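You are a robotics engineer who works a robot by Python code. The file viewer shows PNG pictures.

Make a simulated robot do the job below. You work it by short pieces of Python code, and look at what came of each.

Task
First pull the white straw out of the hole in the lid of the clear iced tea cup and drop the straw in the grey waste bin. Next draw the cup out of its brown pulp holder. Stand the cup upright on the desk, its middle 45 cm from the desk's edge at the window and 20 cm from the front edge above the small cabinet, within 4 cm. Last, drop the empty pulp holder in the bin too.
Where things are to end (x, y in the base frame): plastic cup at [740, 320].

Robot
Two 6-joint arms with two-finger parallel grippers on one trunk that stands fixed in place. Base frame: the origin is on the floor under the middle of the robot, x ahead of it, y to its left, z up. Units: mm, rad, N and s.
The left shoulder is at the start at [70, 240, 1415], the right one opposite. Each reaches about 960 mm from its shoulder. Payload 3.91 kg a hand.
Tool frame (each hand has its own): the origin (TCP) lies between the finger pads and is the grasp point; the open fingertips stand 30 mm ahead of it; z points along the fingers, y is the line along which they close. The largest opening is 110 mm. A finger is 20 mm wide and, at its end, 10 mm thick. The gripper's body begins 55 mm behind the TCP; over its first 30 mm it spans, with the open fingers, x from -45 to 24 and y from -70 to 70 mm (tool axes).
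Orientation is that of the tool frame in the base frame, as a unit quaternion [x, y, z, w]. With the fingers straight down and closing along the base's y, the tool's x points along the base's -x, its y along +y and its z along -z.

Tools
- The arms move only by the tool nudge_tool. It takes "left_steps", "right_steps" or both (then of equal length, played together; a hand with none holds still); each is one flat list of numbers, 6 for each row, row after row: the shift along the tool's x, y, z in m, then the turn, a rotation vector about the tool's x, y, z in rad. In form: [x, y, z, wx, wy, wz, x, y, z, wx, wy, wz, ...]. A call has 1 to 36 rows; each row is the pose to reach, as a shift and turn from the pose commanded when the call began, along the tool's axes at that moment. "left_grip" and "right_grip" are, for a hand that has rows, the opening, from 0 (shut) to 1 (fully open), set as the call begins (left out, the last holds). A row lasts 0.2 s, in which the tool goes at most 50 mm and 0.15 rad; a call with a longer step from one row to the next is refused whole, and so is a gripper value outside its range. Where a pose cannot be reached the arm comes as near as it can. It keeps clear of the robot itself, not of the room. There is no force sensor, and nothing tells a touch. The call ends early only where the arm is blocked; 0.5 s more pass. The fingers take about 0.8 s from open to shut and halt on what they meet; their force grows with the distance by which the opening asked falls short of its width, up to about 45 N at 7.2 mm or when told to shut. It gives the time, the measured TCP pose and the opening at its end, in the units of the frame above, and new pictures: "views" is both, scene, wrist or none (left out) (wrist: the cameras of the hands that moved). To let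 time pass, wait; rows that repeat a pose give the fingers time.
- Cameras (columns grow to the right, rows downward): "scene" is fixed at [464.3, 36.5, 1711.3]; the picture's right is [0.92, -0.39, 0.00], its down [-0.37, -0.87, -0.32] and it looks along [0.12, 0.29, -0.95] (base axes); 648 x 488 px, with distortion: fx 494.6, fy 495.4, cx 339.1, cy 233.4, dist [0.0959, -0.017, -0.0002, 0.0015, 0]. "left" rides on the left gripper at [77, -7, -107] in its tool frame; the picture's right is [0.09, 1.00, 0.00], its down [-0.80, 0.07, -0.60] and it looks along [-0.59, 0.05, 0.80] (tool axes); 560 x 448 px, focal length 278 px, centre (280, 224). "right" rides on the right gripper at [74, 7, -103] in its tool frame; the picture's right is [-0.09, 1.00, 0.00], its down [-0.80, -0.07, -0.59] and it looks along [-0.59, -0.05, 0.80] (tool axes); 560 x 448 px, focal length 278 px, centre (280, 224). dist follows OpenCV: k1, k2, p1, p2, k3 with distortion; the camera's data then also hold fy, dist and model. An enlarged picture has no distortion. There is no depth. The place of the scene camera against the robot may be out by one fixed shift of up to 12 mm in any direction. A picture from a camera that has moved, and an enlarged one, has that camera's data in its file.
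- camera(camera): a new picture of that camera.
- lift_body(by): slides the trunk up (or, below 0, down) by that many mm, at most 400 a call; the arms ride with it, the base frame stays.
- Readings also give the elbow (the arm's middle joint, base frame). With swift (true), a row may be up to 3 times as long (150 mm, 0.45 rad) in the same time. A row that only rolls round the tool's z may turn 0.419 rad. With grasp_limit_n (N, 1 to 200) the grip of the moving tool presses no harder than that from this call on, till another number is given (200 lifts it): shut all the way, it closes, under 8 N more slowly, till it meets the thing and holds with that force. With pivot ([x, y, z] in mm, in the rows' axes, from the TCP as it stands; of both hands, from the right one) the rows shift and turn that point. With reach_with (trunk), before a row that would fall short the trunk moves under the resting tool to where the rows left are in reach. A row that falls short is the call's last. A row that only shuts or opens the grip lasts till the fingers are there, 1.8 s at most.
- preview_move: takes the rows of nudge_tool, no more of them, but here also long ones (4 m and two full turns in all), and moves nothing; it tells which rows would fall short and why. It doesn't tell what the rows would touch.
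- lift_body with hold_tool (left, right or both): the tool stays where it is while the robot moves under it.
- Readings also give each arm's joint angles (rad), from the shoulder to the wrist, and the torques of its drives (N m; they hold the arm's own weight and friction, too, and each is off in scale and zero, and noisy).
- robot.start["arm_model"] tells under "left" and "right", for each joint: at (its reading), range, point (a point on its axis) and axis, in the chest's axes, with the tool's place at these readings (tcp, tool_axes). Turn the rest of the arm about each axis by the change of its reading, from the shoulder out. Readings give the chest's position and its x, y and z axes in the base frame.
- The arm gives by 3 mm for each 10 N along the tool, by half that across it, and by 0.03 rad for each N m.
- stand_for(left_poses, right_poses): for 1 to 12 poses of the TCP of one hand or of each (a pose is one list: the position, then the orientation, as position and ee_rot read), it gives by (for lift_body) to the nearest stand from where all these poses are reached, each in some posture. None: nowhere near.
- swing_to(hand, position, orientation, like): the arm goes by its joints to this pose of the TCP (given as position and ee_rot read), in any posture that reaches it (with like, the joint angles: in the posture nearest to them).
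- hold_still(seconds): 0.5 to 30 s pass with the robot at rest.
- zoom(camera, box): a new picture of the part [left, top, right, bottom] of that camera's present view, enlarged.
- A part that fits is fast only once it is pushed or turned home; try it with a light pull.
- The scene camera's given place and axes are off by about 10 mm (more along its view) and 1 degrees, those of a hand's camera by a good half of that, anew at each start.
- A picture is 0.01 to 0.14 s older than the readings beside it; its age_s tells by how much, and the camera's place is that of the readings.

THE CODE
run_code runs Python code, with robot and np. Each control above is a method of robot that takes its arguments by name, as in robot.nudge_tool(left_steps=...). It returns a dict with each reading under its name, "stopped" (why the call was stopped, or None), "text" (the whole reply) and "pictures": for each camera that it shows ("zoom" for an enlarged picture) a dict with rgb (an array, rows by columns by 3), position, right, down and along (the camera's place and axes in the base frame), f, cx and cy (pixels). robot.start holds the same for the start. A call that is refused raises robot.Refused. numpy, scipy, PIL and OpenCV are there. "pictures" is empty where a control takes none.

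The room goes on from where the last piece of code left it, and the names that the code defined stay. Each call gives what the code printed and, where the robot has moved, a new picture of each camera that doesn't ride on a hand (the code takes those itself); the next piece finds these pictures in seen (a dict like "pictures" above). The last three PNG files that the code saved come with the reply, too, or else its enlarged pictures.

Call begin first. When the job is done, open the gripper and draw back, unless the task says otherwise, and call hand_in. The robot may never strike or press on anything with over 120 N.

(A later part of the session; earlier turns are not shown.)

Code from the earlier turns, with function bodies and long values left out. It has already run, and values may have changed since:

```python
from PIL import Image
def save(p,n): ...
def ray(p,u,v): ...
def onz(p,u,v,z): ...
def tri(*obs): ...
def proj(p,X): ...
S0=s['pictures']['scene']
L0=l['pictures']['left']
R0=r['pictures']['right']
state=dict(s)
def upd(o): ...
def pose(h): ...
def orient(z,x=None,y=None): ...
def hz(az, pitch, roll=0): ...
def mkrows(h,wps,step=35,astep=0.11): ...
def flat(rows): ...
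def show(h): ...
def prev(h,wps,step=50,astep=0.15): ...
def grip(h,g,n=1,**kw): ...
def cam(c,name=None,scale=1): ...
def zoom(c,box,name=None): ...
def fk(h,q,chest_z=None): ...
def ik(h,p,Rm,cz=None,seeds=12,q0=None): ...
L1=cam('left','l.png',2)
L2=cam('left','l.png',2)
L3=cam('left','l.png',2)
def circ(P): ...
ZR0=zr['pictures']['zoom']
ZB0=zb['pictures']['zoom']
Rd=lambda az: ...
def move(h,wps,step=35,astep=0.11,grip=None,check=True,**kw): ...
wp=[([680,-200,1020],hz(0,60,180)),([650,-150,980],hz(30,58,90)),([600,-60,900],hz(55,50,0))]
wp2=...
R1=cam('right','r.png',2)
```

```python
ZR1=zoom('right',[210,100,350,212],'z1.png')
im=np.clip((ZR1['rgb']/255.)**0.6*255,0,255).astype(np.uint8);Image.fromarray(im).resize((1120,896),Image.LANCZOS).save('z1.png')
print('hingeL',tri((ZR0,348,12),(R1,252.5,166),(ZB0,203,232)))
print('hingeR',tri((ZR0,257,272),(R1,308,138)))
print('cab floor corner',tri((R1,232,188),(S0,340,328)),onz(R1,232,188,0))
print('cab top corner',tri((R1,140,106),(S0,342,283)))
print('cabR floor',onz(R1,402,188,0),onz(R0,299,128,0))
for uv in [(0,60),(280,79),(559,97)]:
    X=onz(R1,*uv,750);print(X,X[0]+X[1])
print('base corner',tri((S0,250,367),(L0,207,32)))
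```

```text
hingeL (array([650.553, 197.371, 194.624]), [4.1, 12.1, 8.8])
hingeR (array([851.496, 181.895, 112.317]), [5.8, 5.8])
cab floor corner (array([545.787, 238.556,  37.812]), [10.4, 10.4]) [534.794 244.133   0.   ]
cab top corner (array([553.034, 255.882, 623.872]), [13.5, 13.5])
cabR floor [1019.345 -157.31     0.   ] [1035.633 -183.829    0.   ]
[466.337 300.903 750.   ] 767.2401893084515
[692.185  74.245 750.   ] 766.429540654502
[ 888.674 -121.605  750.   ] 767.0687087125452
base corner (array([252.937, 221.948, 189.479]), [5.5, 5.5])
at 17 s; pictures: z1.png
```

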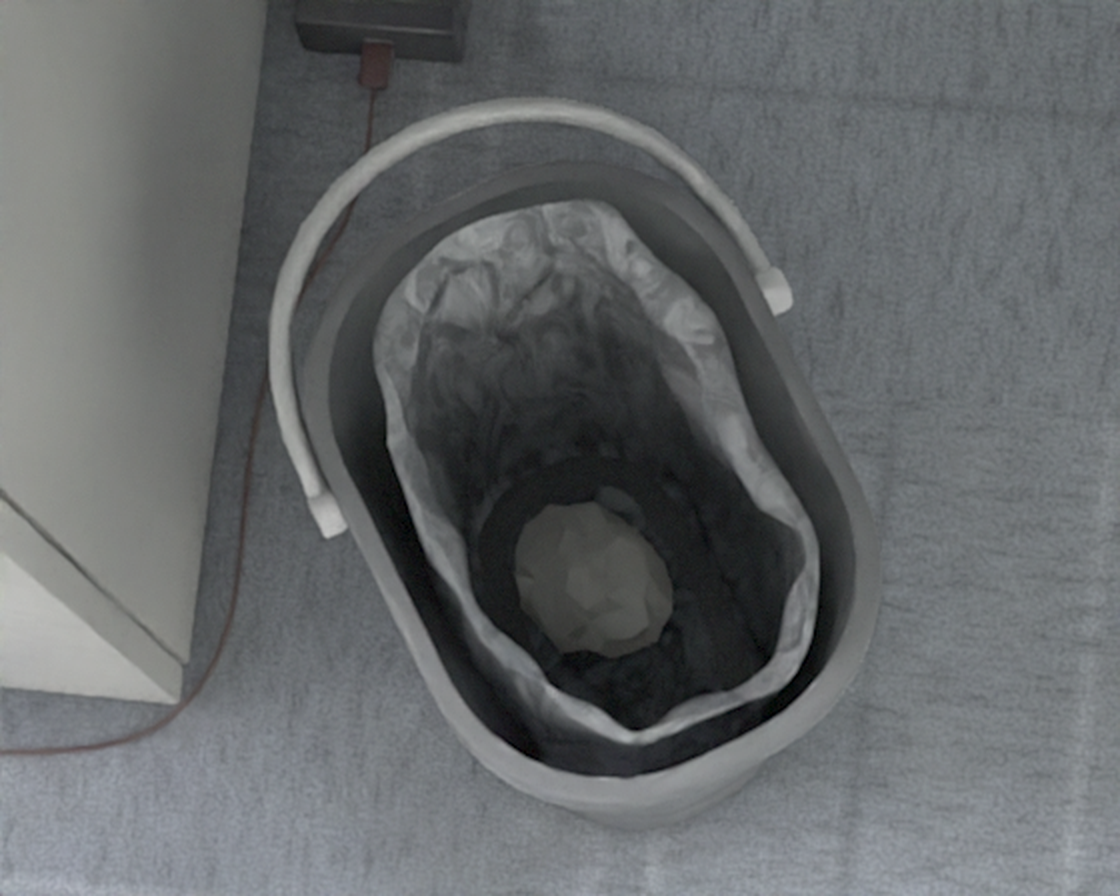

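```python
o=move('right',[([520,-260,1000],hz(35,40))])
u45=np.array([1,1,0])/np.sqrt(2)
ST=np.array([488,576,945.])
o=move('left',[([440,470,945],hz(60,0)),(ST-75*u45,hz(45,0))],grip=0.45)
L4=cam('left','l.png',2)
```

```text
right pos [521.3, -257.9, 999.9] gap 110.0 q [-0.094, 0.372, 0.0, 2.002, 0.777, -1.087, 2.655] elbow [53.0, -387.1, 1032.0] t 19.1
left pos [435.4, 523.7, 944.7] gap 49.0 q [-0.358, 0.393, 0.0, 1.689, -1.408, -0.859, -1.241] elbow [-43.5, 397.0, 1052.2] t 21.3
at 21 s; pictures: scene, l.png
```

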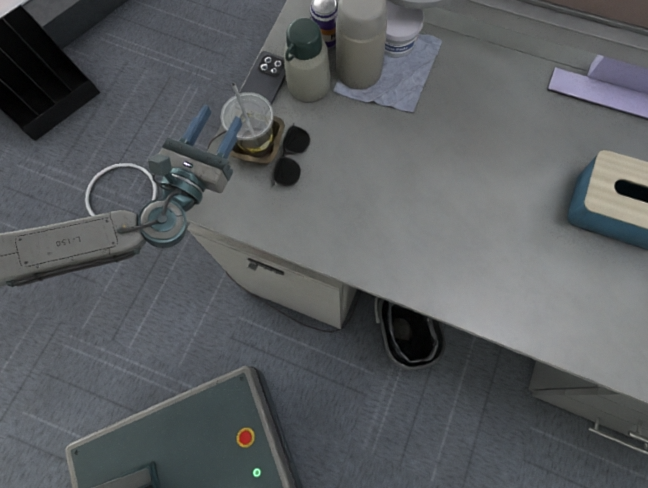

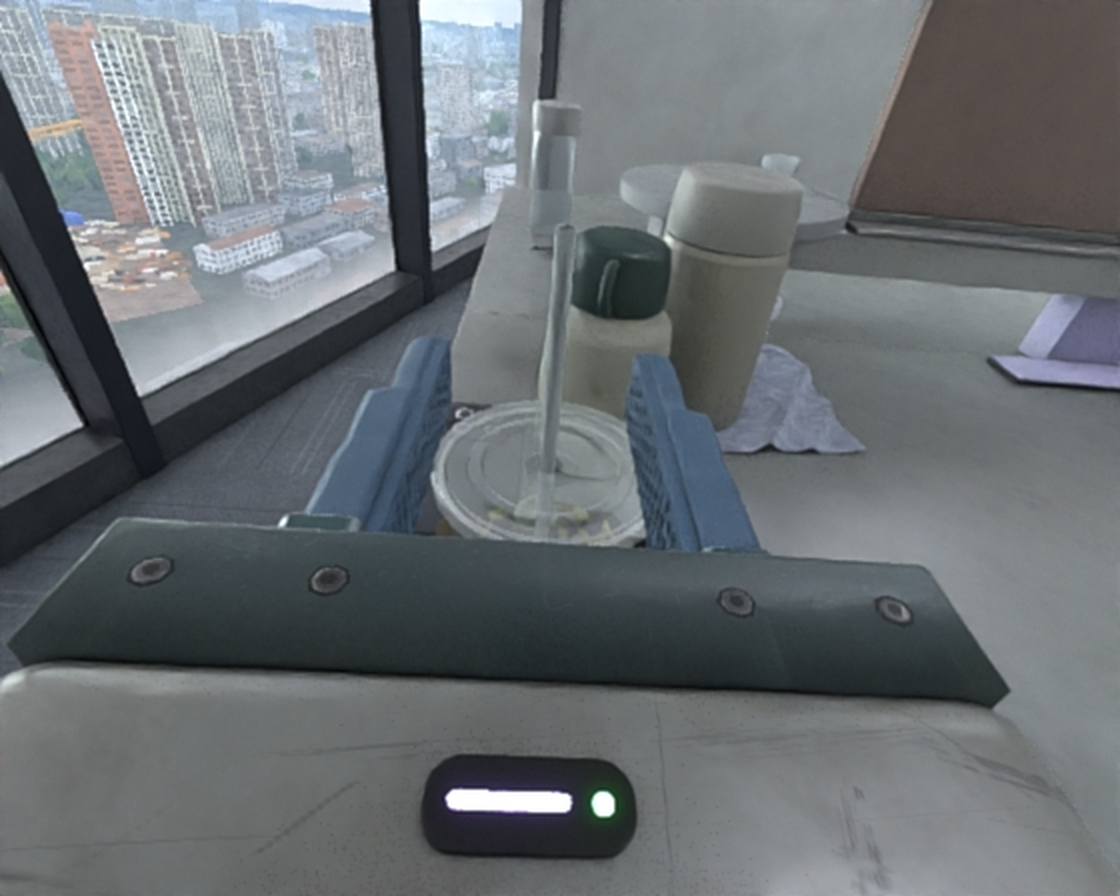

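```python
p,Rm=pose('left')
for y in (-24.5,24.5):
    print(proj(L4,[p+Rm@np.array([x,y,30]) for x in (10,7,-7,-10)])*2)
print('tip',tri((L2,302,67.5),(L3,288.5,49.5),(L4,283,114)))
print('hole',tri((L2,292,160.5),(L3,281,155),(L4,274,232)))
print(proj(L4,[ST,ST+[0,0,29],[490,576,876]])*2)
ZL4=zoom('left',[190,100,370,280],'z1.png')
```

```text
[[469.138 337.848]
 [469.219 347.984]
 [469.573 392.304]
 [469.645 401.208]]
[[649.38  352.621]
 [647.379 362.415]
 [638.62  405.287]
 [636.858 413.909]]
tip (array([486.032, 575.062, 974.548]), [1.1, 0.4, 0.9])
hole (array([489.326, 574.828, 877.241]), [1.6, 2.7, 1.0])
[[558.221 313.125]
 [566.32  225.955]
 [547.207 466.769]]
at 21 s; pictures: z1.png
```

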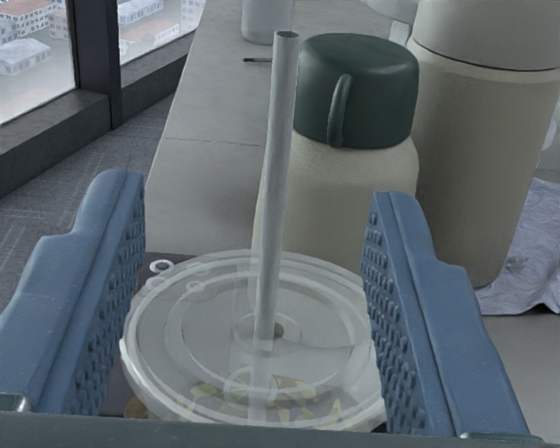

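```python
v45=np.array([1,-1,0])/np.sqrt(2)
G=np.array([487,575,940.])+4*v45-3*u45
o=move('left',[(G,hz(45,0))],step=20)
L5=cam('left','l.png',2)
ZL5=zoom('left',[190,100,370,280],'z1.png')
ZS=zoom('scene',[190,60,310,180],'z2.png')
```

```text
left pos [488.0, 569.1, 941.3] gap 49.0 q [-0.222, 0.452, 0.0, 1.536, -1.365, -0.803, -1.215] elbow [8.2, 419.3, 1050.3] t 22.8
at 23 s; pictures: scene, l.png, z1.png, z2.png
```

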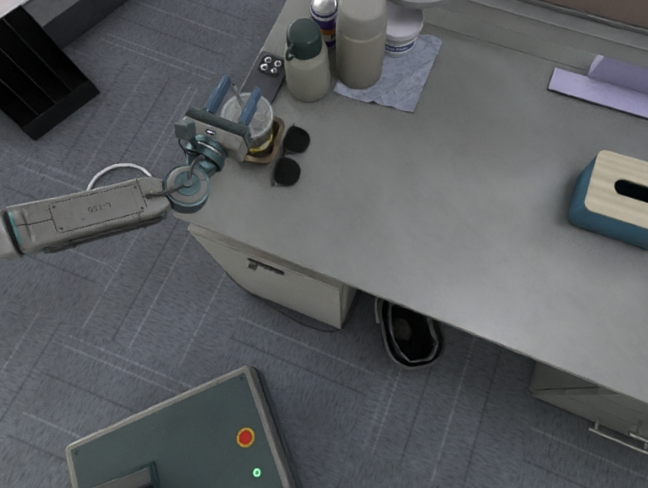

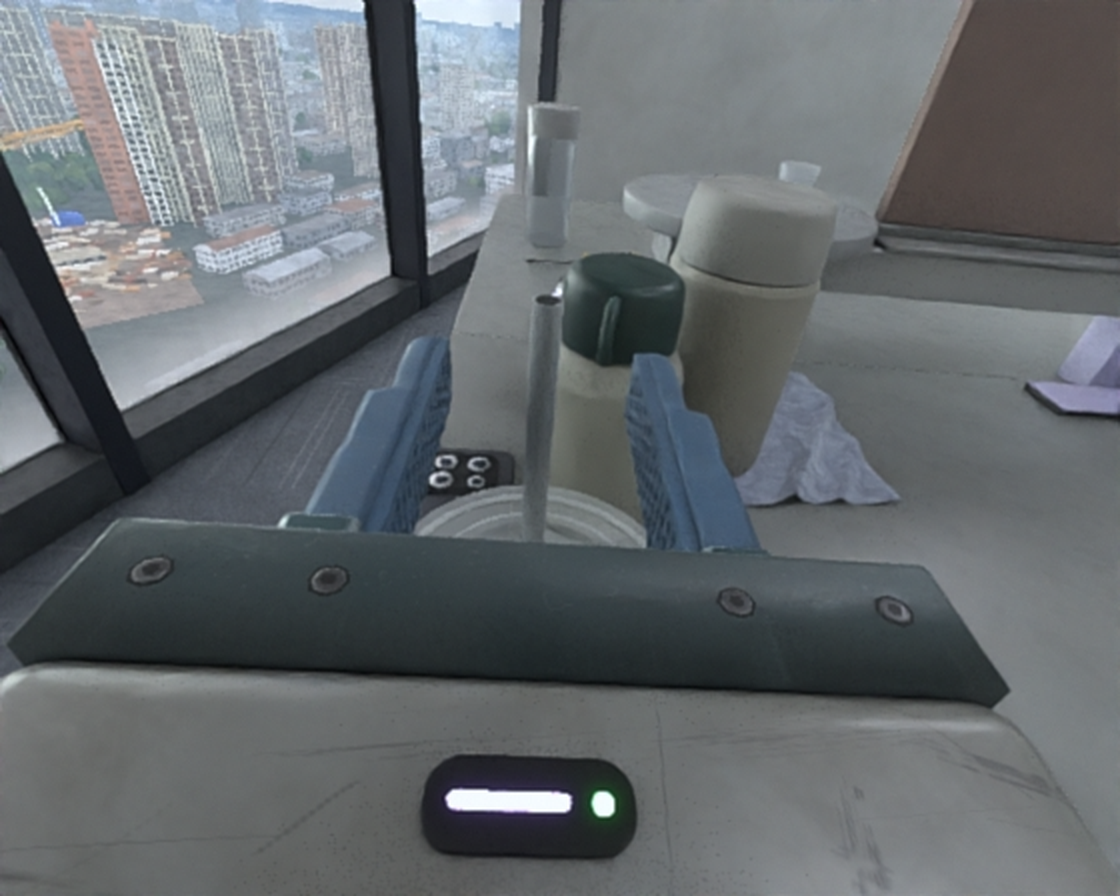

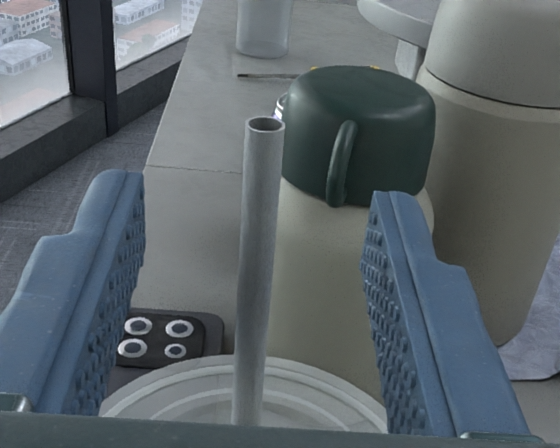

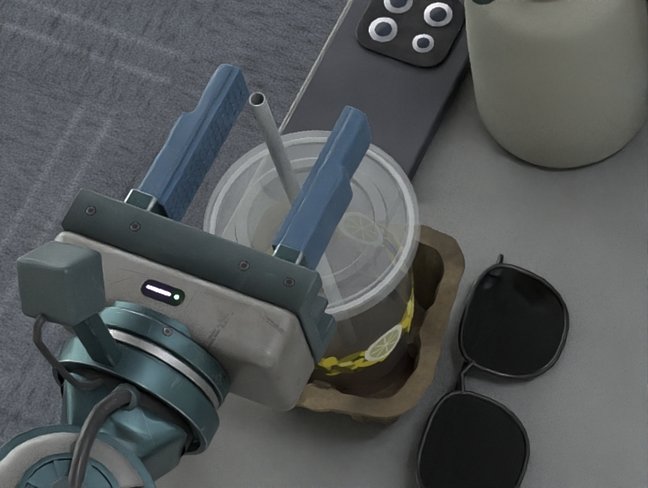

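```python
grip('left',0.0,grasp_limit_n=12)
upd(robot.hold_still(seconds=0.6)); show('left')
p,Rm=pose('left')
o=move('left',[(p+[-0.5,0,25],Rm)],step=6)
L6=cam('left','l.png',2)
ZS=zoom('scene',[190,60,310,180],'z2.png')
```

```text
left pos [488.0, 569.4, 941.5] gap 6.2 q [-0.222, 0.452, 0.0, 1.531, -1.379, -0.803, -1.201] elbow [6.0, 418.8, 1050.3] t 26.3
left pos [487.5, 569.7, 940.9] gap 6.2 q [-0.222, 0.452, 0.0, 1.531, -1.377, -0.803, -1.201] elbow [6.0, 418.8, 1050.3] t 26.9
left pos [487.5, 569.2, 965.5] gap 6.2 q [-0.241, 0.485, 0.0, 1.609, -1.292, -0.826, -1.279] elbow [5.4, 427.7, 1058.0] t 28.4
at 28 s; pictures: scene, l.png, z2.png
```

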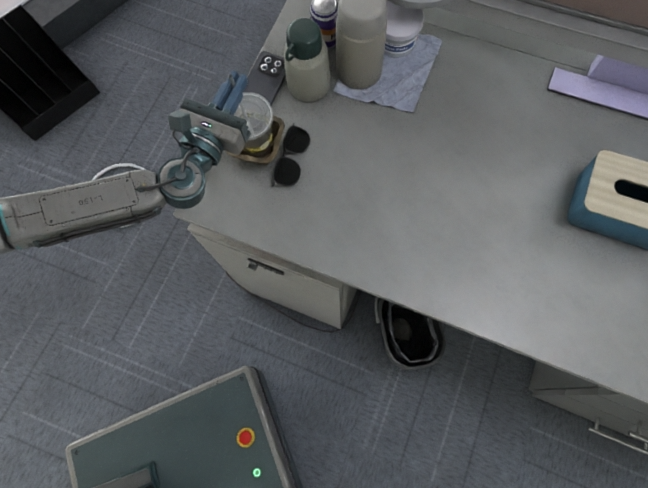

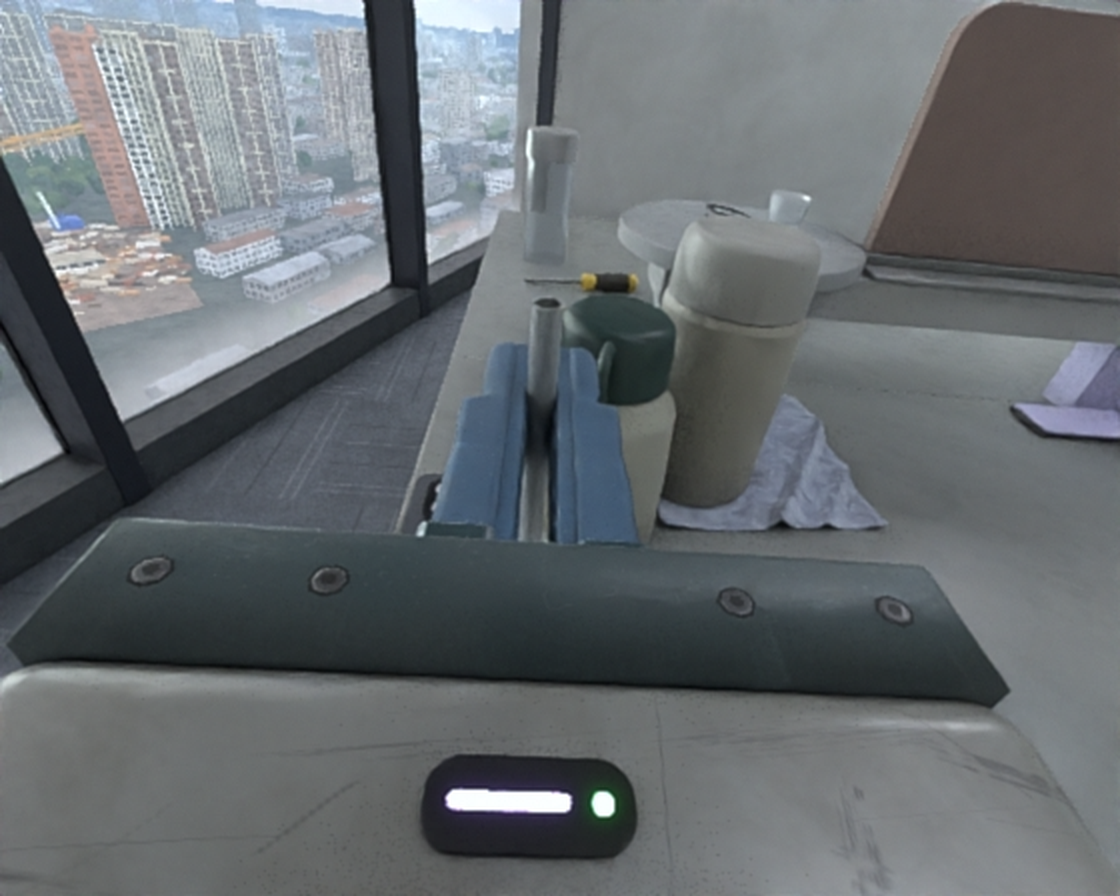

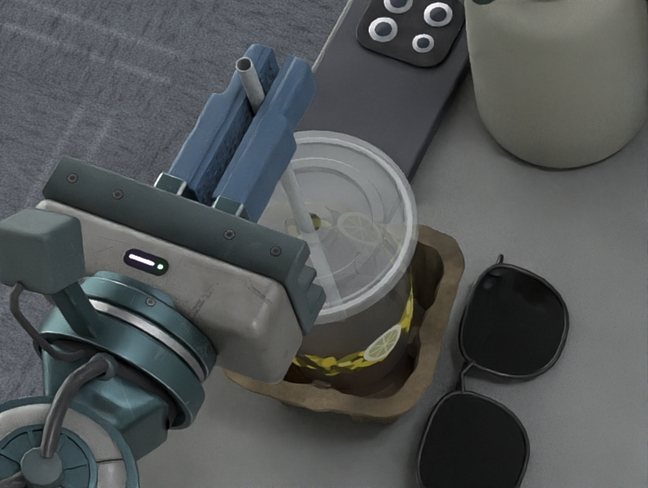

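```python
p,Rm=pose('left')
o=move('left',[(p+[1.0,0,55],Rm)],step=8)
ZS=zoom('scene',[190,60,310,180],'z1.png')
```

```text
left pos [487.5, 569.8, 1019.2] gap 6.2 q [-0.271, 0.571, 0.0, 1.761, -1.115, -0.894, -1.422] elbow [-2.2, 459.7, 1077.8] t 30.4
at 30 s; pictures: scene, z1.png
```

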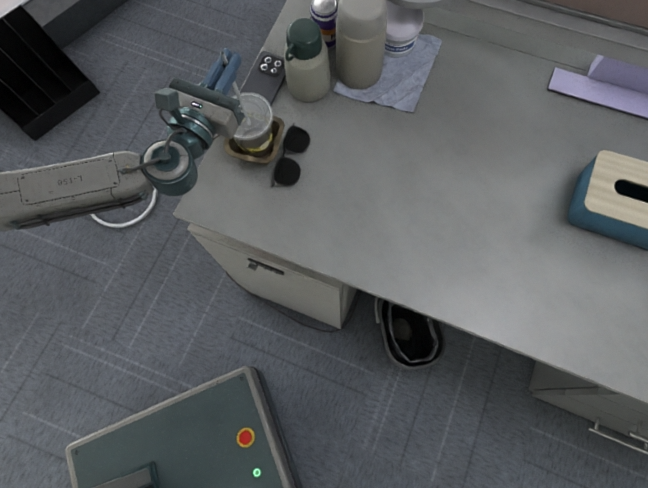

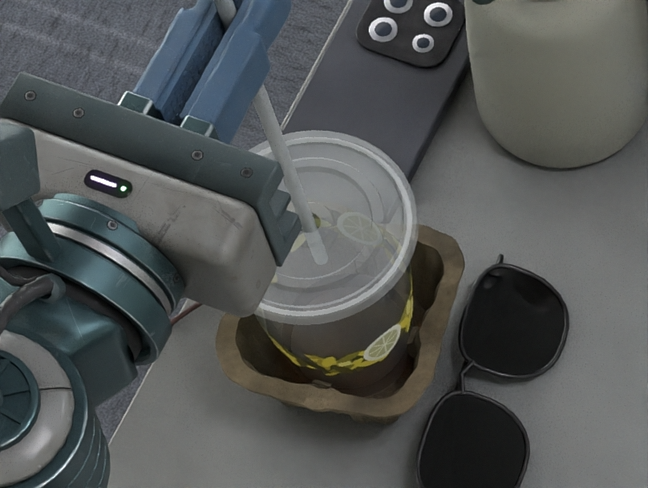

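```python
p,Rm=pose('left')
o=move('left',[(p+[1.0,0,85],Rm)],step=10)
ZS=zoom('scene',[160,20,320,180],'z1.png')
for az,pi,p_,cz in [(25,0,[725,155,470],950),(25,0,[725,155,430],900),(10,0,[725,155,430],900),(0,0,[725,155,430],900),(25,15,[725,155,430],900),(20,0,[560,80,1050],1415),(0,0,[560,120,1050],1415),(25,30,[725,155,430],900),(25,30,[560,80,1050],1415)]:
    so=ik('left',np.array(p_),hz(az,pi),cz);print(az,pi,p_,so,[np.round(fk('left',q,cz)[2][3:6:2]) for q in so[:1]])
```

```text
left pos [490.3, 568.1, 1103.4] gap 6.2 q [-0.29, 0.733, 0.0, 1.965, -0.873, -1.045, -1.578] elbow [0.4, 514.6, 1115.7] t 32.6
25 0 [725, 155, 470] [array([ 0.328, -0.263,  0.   ,  0.959, -2.198, -0.641, -1.12 ]), array([ 0.328, -0.263,  0.   ,  0.958,  0.943,  0.642,  2.022])] [array([[215., 133., 583.],
       [553.,  75., 470.]])]
25 0 [725, 155, 430] [array([ 0.318, -0.269,  0.   ,  1.001, -2.167, -0.623, -1.165]), array([ 0.318, -0.269,  0.   ,  1.   ,  0.974,  0.624,  1.977])] [array([[211., 131., 532.],
       [553.,  75., 430.]])]
10 0 [725, 155, 430] [array([ 0.256, -0.202,  0.   ,  1.115, -2.379, -0.324, -0.935]), array([ 0.256, -0.202,  0.   ,  1.114,  0.762,  0.325,  2.207])] [array([[190., 157., 517.],
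       [538., 122., 430.]])]
0 0 [725, 155, 430] [array([ 0.24 , -0.148,  0.   ,  1.151,  0.193,  0.185,  2.81 ])] [array([[185., 179., 512.],
       [535., 155., 430.]])]
25 15 [725, 155, 430] [array([ 0.302, -0.287,  0.   ,  1.16 , -1.499, -0.566, -1.817]), array([ 0.302, -0.287,  0.   ,  1.16 ,  1.642,  0.567,  1.325])] [array([[205., 123., 532.],
       [559.,  78., 479.]])]
20 0 [560, 80, 1050] [] []
0 0 [560, 120, 1050] [array([-0.204, -0.382,  0.   ,  1.877, -2.569,  0.14 , -0.942]), array([-0.205, -0.382,  0.   ,  1.877,  0.573, -0.139,  2.198])] [array([[  11.,   87., 1039.],
       [ 370.,  120., 1050.]])]
25 30 [725, 155, 430] [array([ 0.336, -0.287,  0.   ,  1.243, -0.97 , -0.742, -2.302]), array([ 0.336, -0.287,  0.   ,  1.243,  2.171,  0.742,  0.84 ])] [array([[217., 124., 536.],
       [576.,  86., 525.]])]
25 30 [560, 80, 1050] [] []
at 33 s; pictures: scene, z1.png
```

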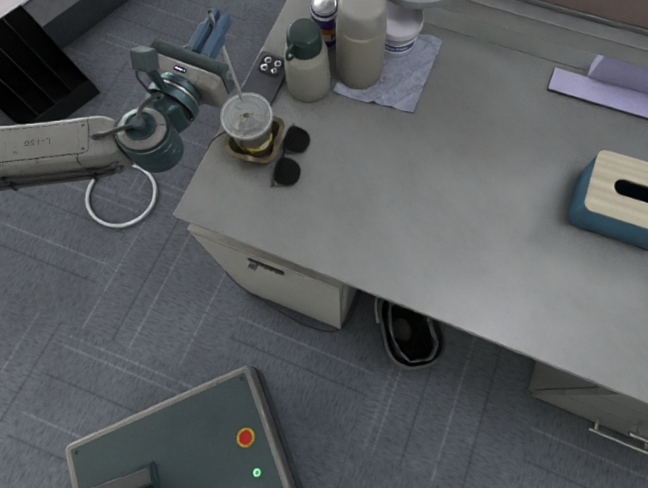

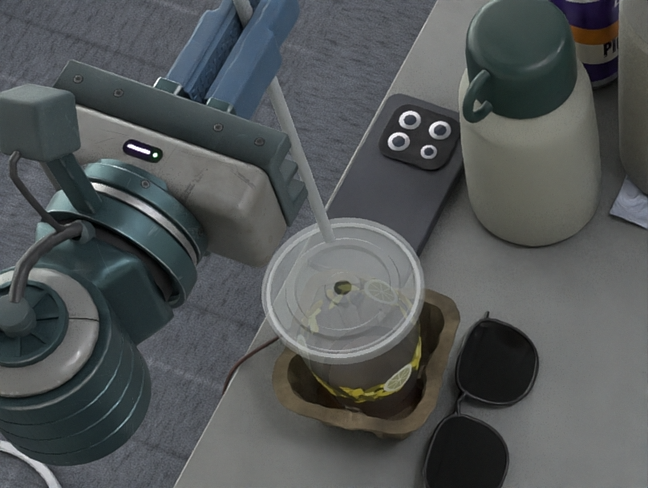

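```python
print('chair seat corner',onz(R0,45,285,450),onz(R0,0,220,450),onz(R0,92,215,50),onz(R0,62,158,50))
o=move('left',[([450,400,1100],hz(35,0)),([470,210,980],hz(25,0))],step=30)
L7=cam('left','l.png',2)
print(state['chest position'])
```

```text
chair seat corner [ 1429.844 -1251.328   450.   ] [ 1109.386 -1211.604   450.   ] [ 1363.714 -1246.362    50.   ] [ 1059.664 -1229.342    50.   ]
Traceback (most recent call last):
  File "code20", line 2, in <module>
    o=move('left',[([450,400,1100],hz(35,0)),([470,210,980],hz(25,0))],step=30)
  File "code10", line 7, in move
    if 'every row is in reach' not in t: raise RuntimeError(t)
                                         ^^^^^^^^^^^^^^^^^^^^^
RuntimeError: left hand would fall short: row 12, 13, 14 (row 12: the arm would meet the robot's body; short by 12.0 mm and 0.0 rad; the last pose is in reach with the trunk moved by -800.0 mm; with reach_with the robot looks for a place from which the rows are in reach)
at 33 s; pictures: scene
```

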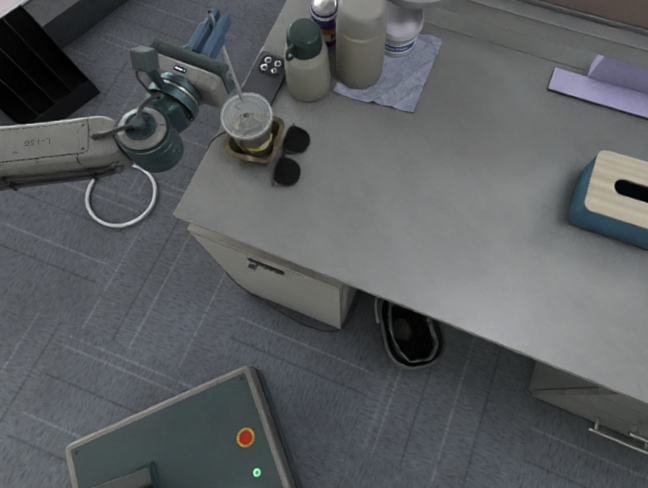

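```python
def ok(h,wps):
    rows=mkrows(h,wps,100,0.3)
    return robot.preview_move(**{h+'_steps':flat(rows)})['text']
for az,pi,p_ in [(15,0,[440,260,950]),(15,0,[470,230,950]),(20,0,[430,270,950]),(10,10,[480,220,1000]),(10,10,[520,180,1000]),(15,10,[500,200,950]),(15,0,[500,200,850]),(5,20,[520,180,1000]),(0,20,[520,160,1000])]:
    so=ik('left',np.array(p_),hz(az,pi),seeds=1)
    print(az,pi,p_,so,[np.round(fk('left',q)[2][3:6:2]).tolist() for q in so[:1]],ok('left',[([450,400,1100],hz(35,0)),(p_,hz(az,pi))])[:110])
```

```text
15 0 [440, 260, 950] [array([-0.455, -0.085,  0.   ,  1.829, -2.323, -0.309, -0.872])] [[[-93.0, 205.0, 1040.0], [256.0, 211.0, 950.0]]] every row is in reach
15 0 [470, 230, 950] [array([-0.384, -0.166,  0.   ,  1.778, -2.381, -0.288, -0.895])] [[[-64.0, 172.0, 1033.0], [286.0, 181.0, 950.0]]] every row is in reach
20 0 [430, 270, 950] [array([-0.467, -0.103,  0.   ,  1.834, -2.211, -0.379, -0.99 ])] [[[-97.0, 197.0, 1043.0], [251.0, 205.0, 950.0]]] every row is in reach
10 10 [480, 220, 1000] [array([-0.385, -0.19 ,  0.   ,  2.011, -0.572, -0.242, -2.74 ])] [[[-64.0, 162.0, 1035.0], [296.0, 188.0, 1033.0]]] every row is in reach
10 10 [520, 180, 1000] [array([-0.289, -0.306,  0.   ,  1.921, -0.601, -0.232, -2.828])] [[[-23.0, 116.0, 1035.0], [336.0, 148.0, 1033.0]]] left hand would fall short: row 5 (row 5: the arm would meet the robot's body; short by 61.0 mm and 0.105 rad;
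15 10 [500, 200, 950] [array([-0.321, -0.259,  0.   ,  1.812, -1.387, -0.217, -1.974])] [[[-37.0, 135.0, 1033.0], [319.0, 152.0, 983.0]]] left hand would fall short: row 5 (row 5: the arm would meet the robot's body; short by 39.0 mm and 0.052 rad;
15 0 [500, 200, 850] [array([-0.226, -0.177,  0.   ,  1.362, -2.69 , -0.52 , -0.574])] [[[-2.0, 167.0, 1018.0], [316.0, 151.0, 850.0]]] every row is in reach
5 20 [520, 180, 1000] [] [] left hand would fall short: row 5 (row 5: joint 6 at its end (1 is at the shoulder); short by 39.0 mm and 0.10
0 20 [520, 160, 1000] [] [] left hand would fall short: row 5 (row 5: joint 6 at its end (1 is at the shoulder); short by 68.0 mm and 0.19
at 33 s; pictures: scene
```

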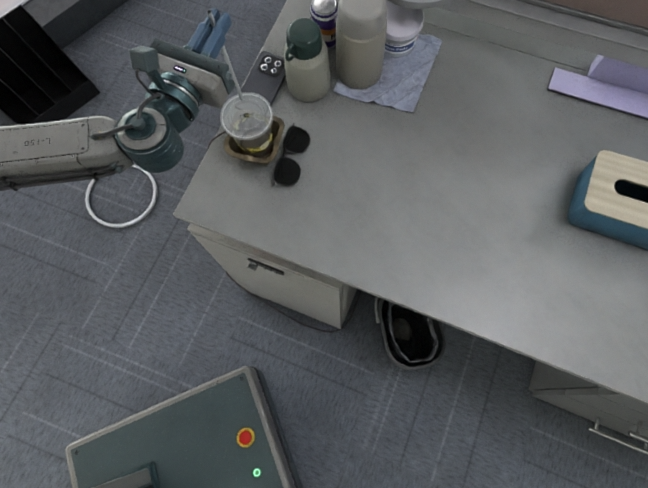

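```python
o=move('left',[([450,400,1100],hz(35,0)),([420,260,1040],hz(25,0)),([412,252,950],hz(20,0))],step=30)
L7=cam('left','l.png',2)
print(state['chest position'])
```

```text
Traceback (most recent call last):
  File "code22", line 1, in <module>
    o=move('left',[([450,400,1100],hz(35,0)),([420,260,1040],hz(25,0)),([412,252,950],hz(20,0))],step=30)
  File "code10", line 7, in move
    if 'every row is in reach' not in t: raise RuntimeError(t)
                                         ^^^^^^^^^^^^^^^^^^^^^
RuntimeError: left hand would fall short: row 12, 13, 14 (row 12: the arm would meet the robot's body; short by 16.0 mm and 0.017 rad; another posture of the arm reaches the last pose; with reach_with the robot looks for a place from which the rows are in reach)
at 33 s; pictures: scene
```

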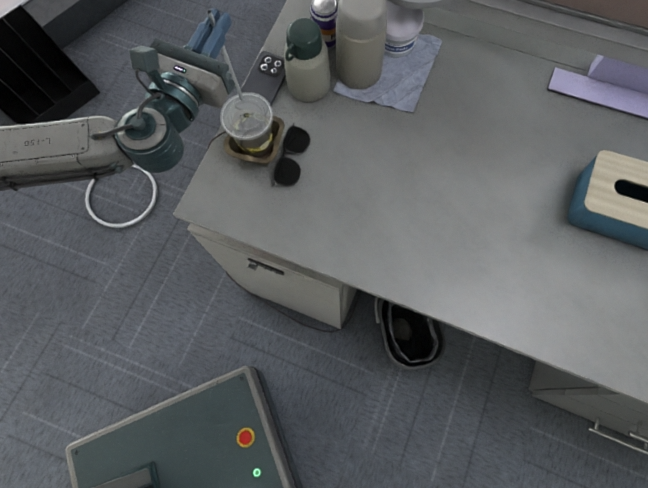

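```python
for az,p_ in [(18,[420,255,930]),(15,[425,250,930]),(15,[435,250,930]),(15,[440,255,950])]:
    wp=[([450,400,1080],hz(35,0)),([430,320,980],hz(22,0)),(p_,hz(az,0))]
    t=robot.preview_move(left_steps=flat(mkrows('left',wp,30)))['text'];print(az,p_,t[:100])
    if 'every row' in t:
        o=move('left',wp,step=30);break
L7=cam('left','l.png',2)
print(state['chest position'])
```

```text
18 [420, 255, 930] every row is in reach
left pos [421.3, 256.4, 931.6] gap 6.2 q [-0.487, -0.122, 0.0, 1.794, -2.414, -0.389, -0.799] elbow [-101.5, 189.7, 1045.4] t 36.2
[0.9, 0.3, 1413.9]
at 36 s; pictures: scene, l.png
```

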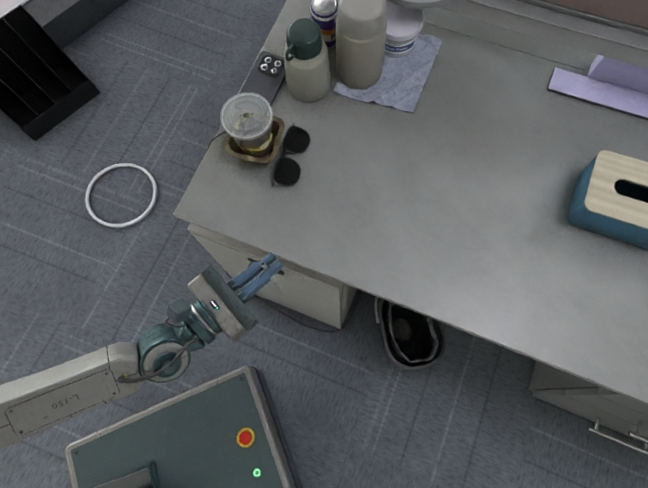

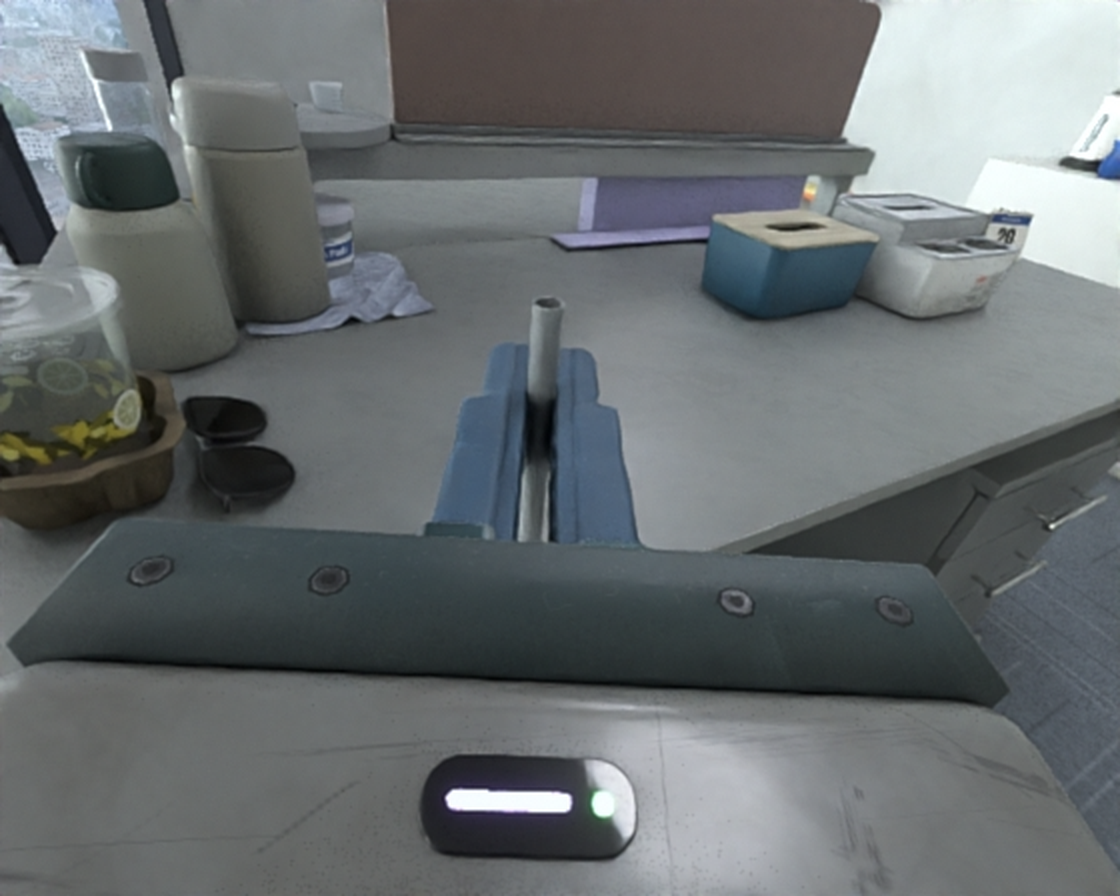

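```python
k=tri((S0,253,266),(L1,315,263),(R1,38,119),(L0,246,143));print('key',k,k[0][0]+k[0][1])
k=tri((L1,315,263),(L0,246,143));print('key',k,k[0][0]+k[0][1])
for uv in [(360,275),(559,200)]:
    X=onz(L7,*uv,750);print(X,X[0]+X[1])
o=upd(robot.lift_body(by=-200));show('left');show('right')
L8=cam('left','l.png',2)
```

```text
key (array([387.751, 375.907, 594.977]), [10.0, 6.4, 4.1, 11.4]) 763.6580003419167
key (array([388.638, 372.28 , 584.995]), [8.6, 8.6]) 760.9176899345395
[597.555 185.054 750.   ] 782.6093131942887
[ 997.446 -207.803  750.   ] 789.6427351313725
left pos [419.4, 255.8, 732.6] gap 6.2 q [-0.489, -0.12, 0.0, 1.798, -2.412, -0.389, -0.801] elbow [-104.9, 192.0, 847.9] t 39.0
right pos [522.6, -259.0, 801.7] gap 110.0 q [-0.093, 0.372, 0.0, 2.004, 0.775, -1.089, 2.658] elbow [57.0, -387.2, 834.0] t 39.0
at 39 s; pictures: scene, l.png
```

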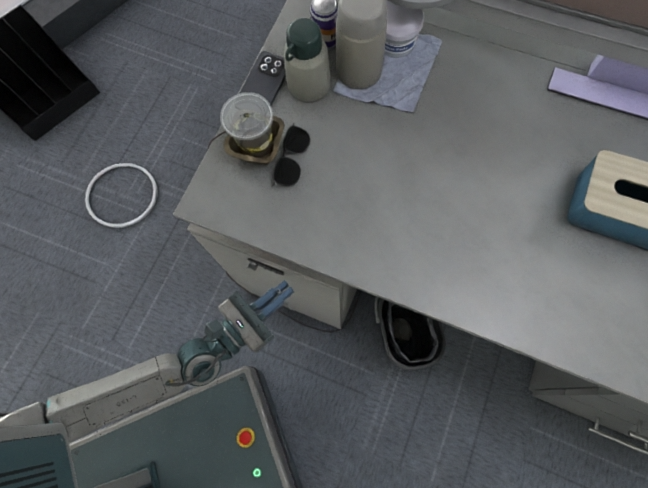

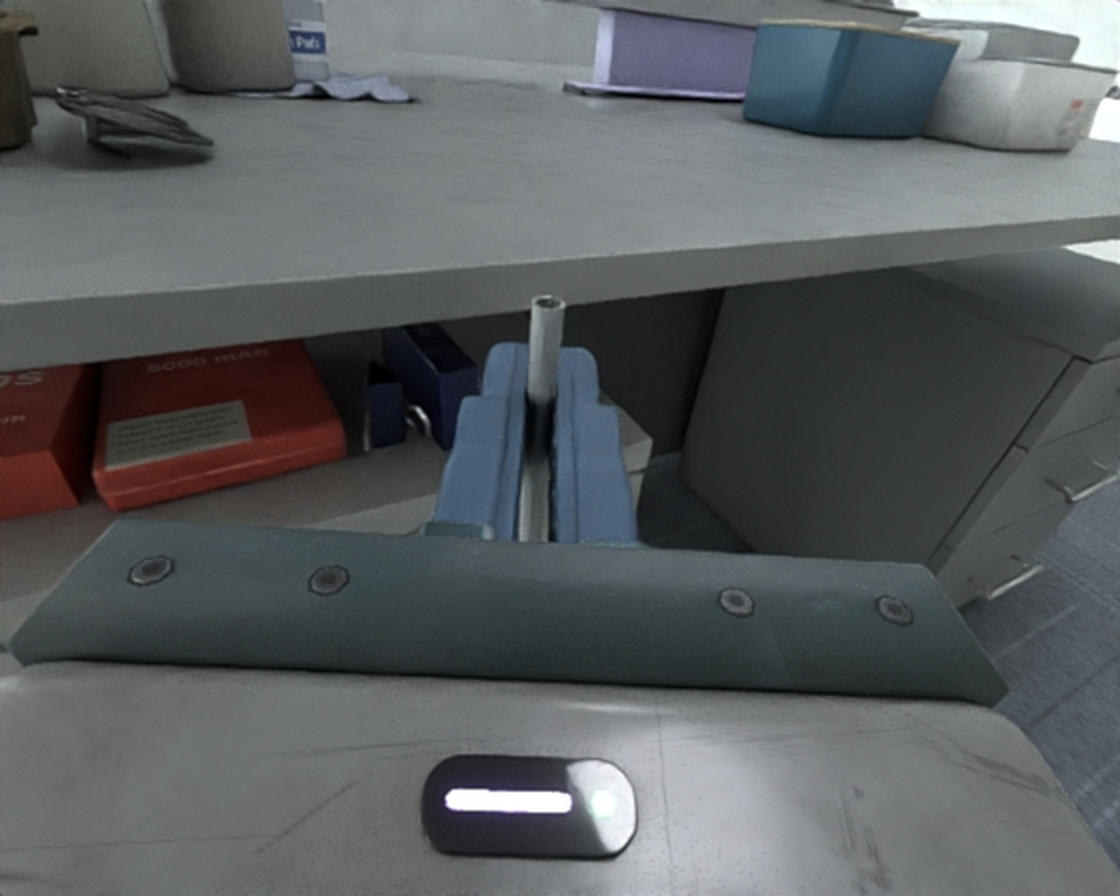

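```python
o=upd(robot.lift_body(by=-220));show('left');show('right');print(o['stopped'],state['chest position'])
L9=cam('left','l.png',2)
R2=cam('right','r.png',2)
```

```text
left pos [420.2, 256.3, 512.3] gap 6.2 q [-0.487, -0.12, 0.0, 1.785, -2.424, -0.394, -0.787] elbow [-98.7, 190.2, 630.0] t 42.3
right pos [520.8, -258.2, 580.6] gap 110.0 q [-0.094, 0.368, 0.0, 1.995, 0.777, -1.082, 2.649] elbow [54.9, -385.0, 615.6] t 42.3
None [2.1, -0.4, 996.4]
at 42 s; pictures: scene, l.png, r.png
```

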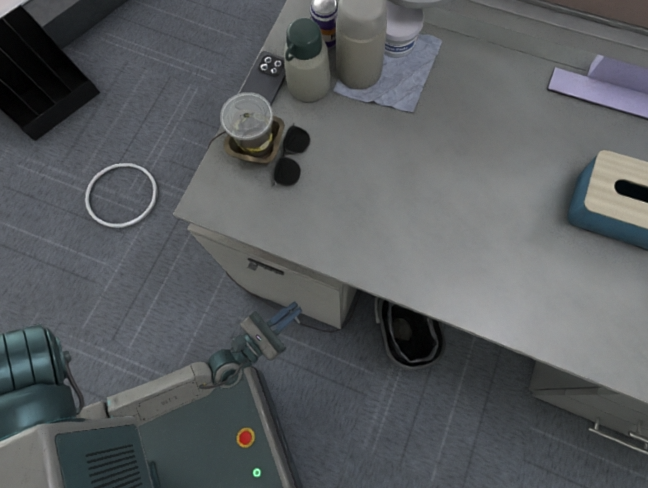

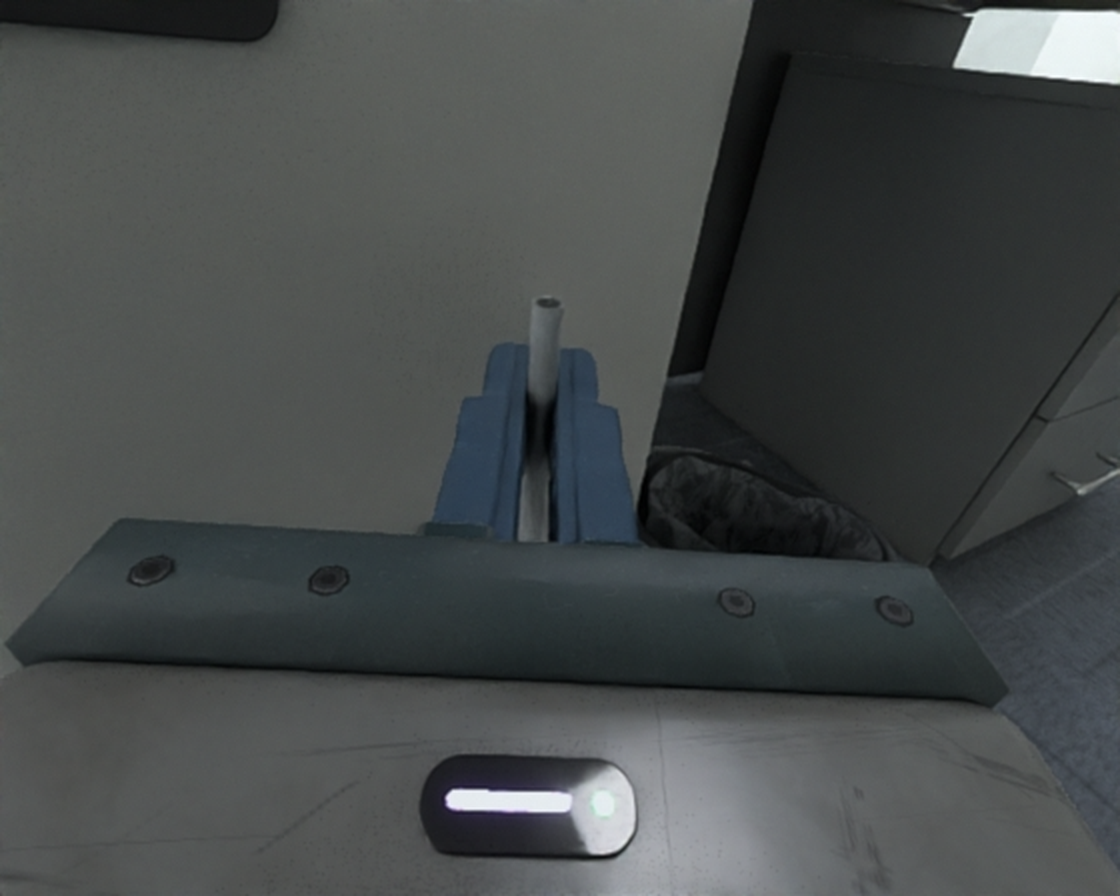

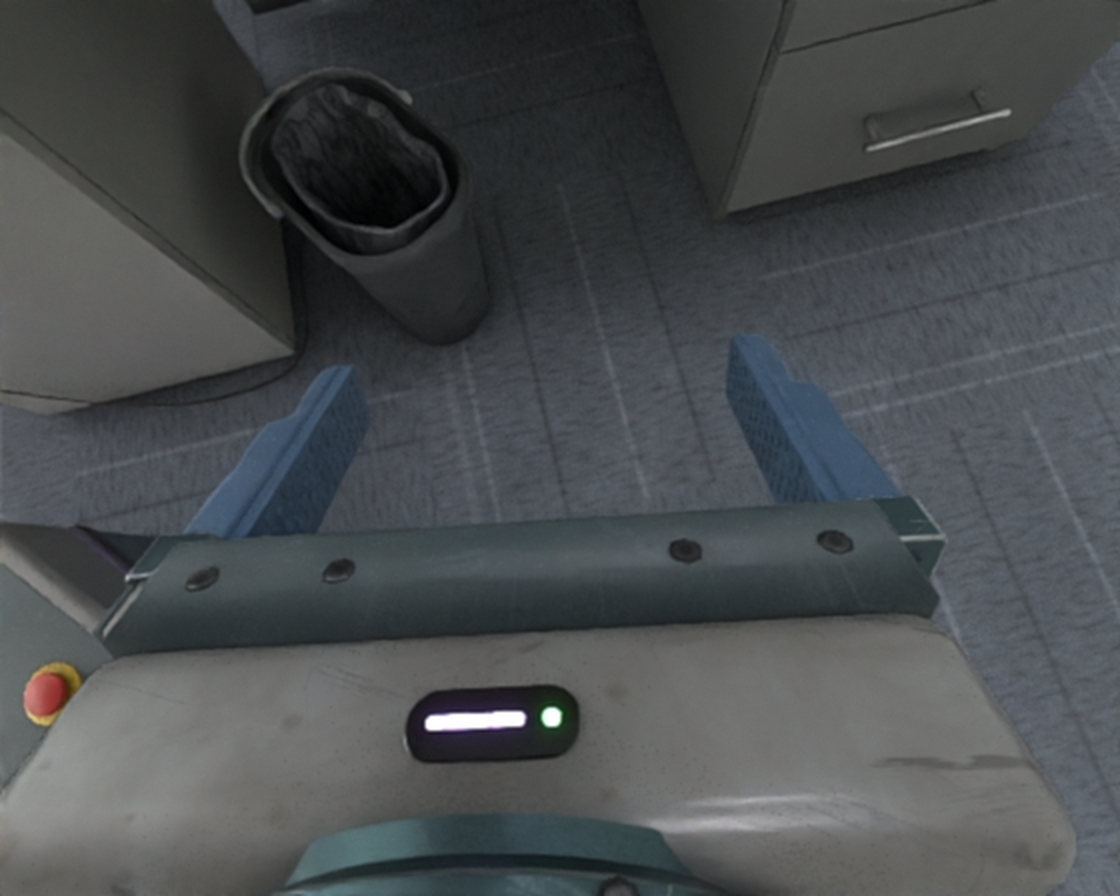

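```python
print('hingeL',tri((R1,252.5,166),(R2,139,106.5)),tri((R1,252.5,166),(R2,139,106.5),(ZB0,203,232)))
print('hingeR',tri((R1,308,138),(R2,203.5,48.5)))
print('cab floor',tri((R1,232,188),(R2,147,177)),onz(R2,147,177,0))
print('cab top',tri((R1,140,106),(L8,325,232)))
o=move('right',[([540,-220,560],hz(58,12))])
R3=cam('right','r.png',2)
```

```text
hingeL (array([638.896, 185.111, 231.522]), [2.4, 2.4]) (array([645.551, 192.866, 222.302]), [9.2, 1.7, 10.6])
hingeR (array([814.677, 142.916, 238.043]), [2.5, 2.5])
cab floor (array([538.155, 240.54 ,   8.85 ]), [2.9, 2.9]) [541.47  246.079   0.   ]
cab top (array([544.123, 238.34 , 641.439]), [2.5, 2.5])
right pos [540.3, -217.8, 559.4] gap 110.0 q [-0.023, 0.333, 0.0, 1.623, 1.637, -1.016, 1.735] elbow [82.2, -371.1, 609.9] t 44.8
at 45 s; pictures: scene, r.png
```

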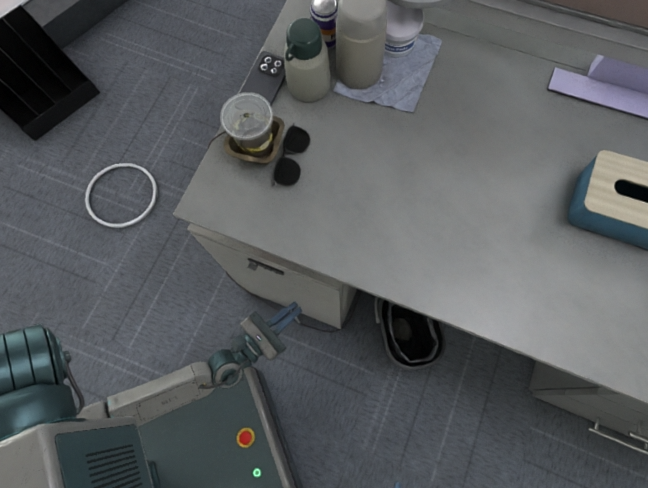

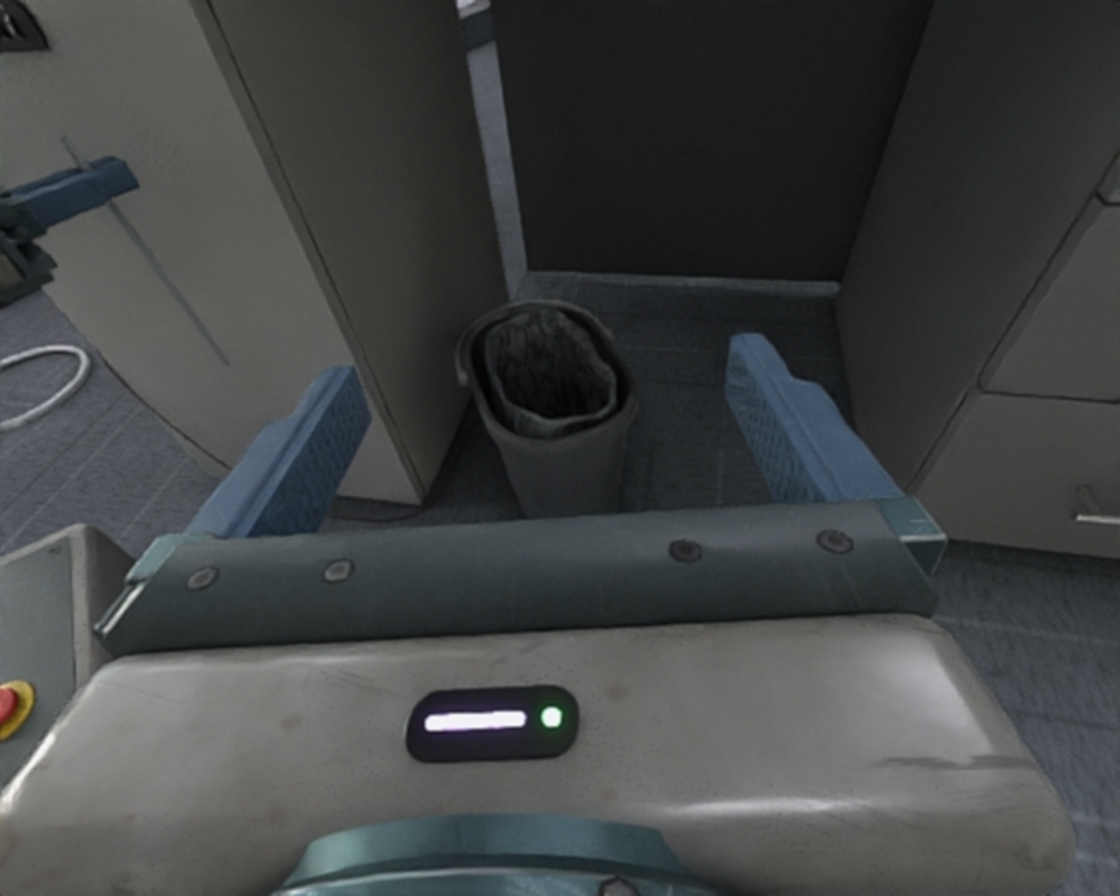

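```python
ZR3=zoom('right',[215,135,335,240]); 
def gam(p,n,g=0.6,sc=2):
    im=np.clip((p['rgb']/255.)**g*255,0,255).astype(np.uint8);im=Image.fromarray(im);im.resize((im.width*sc,im.height*sc),Image.LANCZOS).save(n)
gam(ZR3,'z1.png')
print('liner front',tri((ZR1,317,368),(R2,193,116),(R3,276,211)))
for zz in (250,270):
    P=np.array([onz(ZR1,u/2,v/2,zz) for u,v in [(635,730),(790,650),(795,525),(690,350),(590,215),(450,240),(390,340),(410,480),(490,620)]]);print(P[:,:2].round().tolist(),P.mean(0))
print(ok('left',[([480,215,500],hz(15,0)),([570,150,490],hz(15,0)),([700,130,490],hz(18,0)),([722,150,490],hz(20,0))]))
print(ok('left',[([480,215,500],hz(15,0)),([570,130,490],hz(10,0)),([700,130,490],hz(18,0)),([722,150,490],hz(20,0))]))
```

```text
liner front (array([670.165,  51.649, 259.401]), [1.6, 2.7, 4.1])
[[671.0, 55.0], [732.0, 43.0], [761.0, 76.0], [773.0, 150.0], [777.0, 211.0], [733.0, 237.0], [693.0, 222.0], [666.0, 178.0], [656.0, 119.0]] [718.036 143.54  250.   ]
[[669.0, 52.0], [728.0, 40.0], [757.0, 73.0], [769.0, 144.0], [772.0, 204.0], [729.0, 229.0], [690.0, 215.0], [664.0, 171.0], [655.0, 114.0]] [714.967 138.074 270.   ]
left hand would fall short: row 2, 3, 4, 5, 6 (row 2: the arm would meet the robot's body; short by 23.0 mm and 0.0 rad; the last pose is in reach with the trunk moved by 50.0 mm; with reach_with the robot looks for a place from which the rows are in reach)
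left hand would fall short: row 2, 3, 4, 5, 6 (row 2: the arm would meet the robot's body; short by 30.0 mm and 0.017 rad; the last pose is in reach with the trunk moved by 50.0 mm; with reach_with the robot looks for a place from which the rows are in reach)
at 45 s; pictures: scene, z1.png
```

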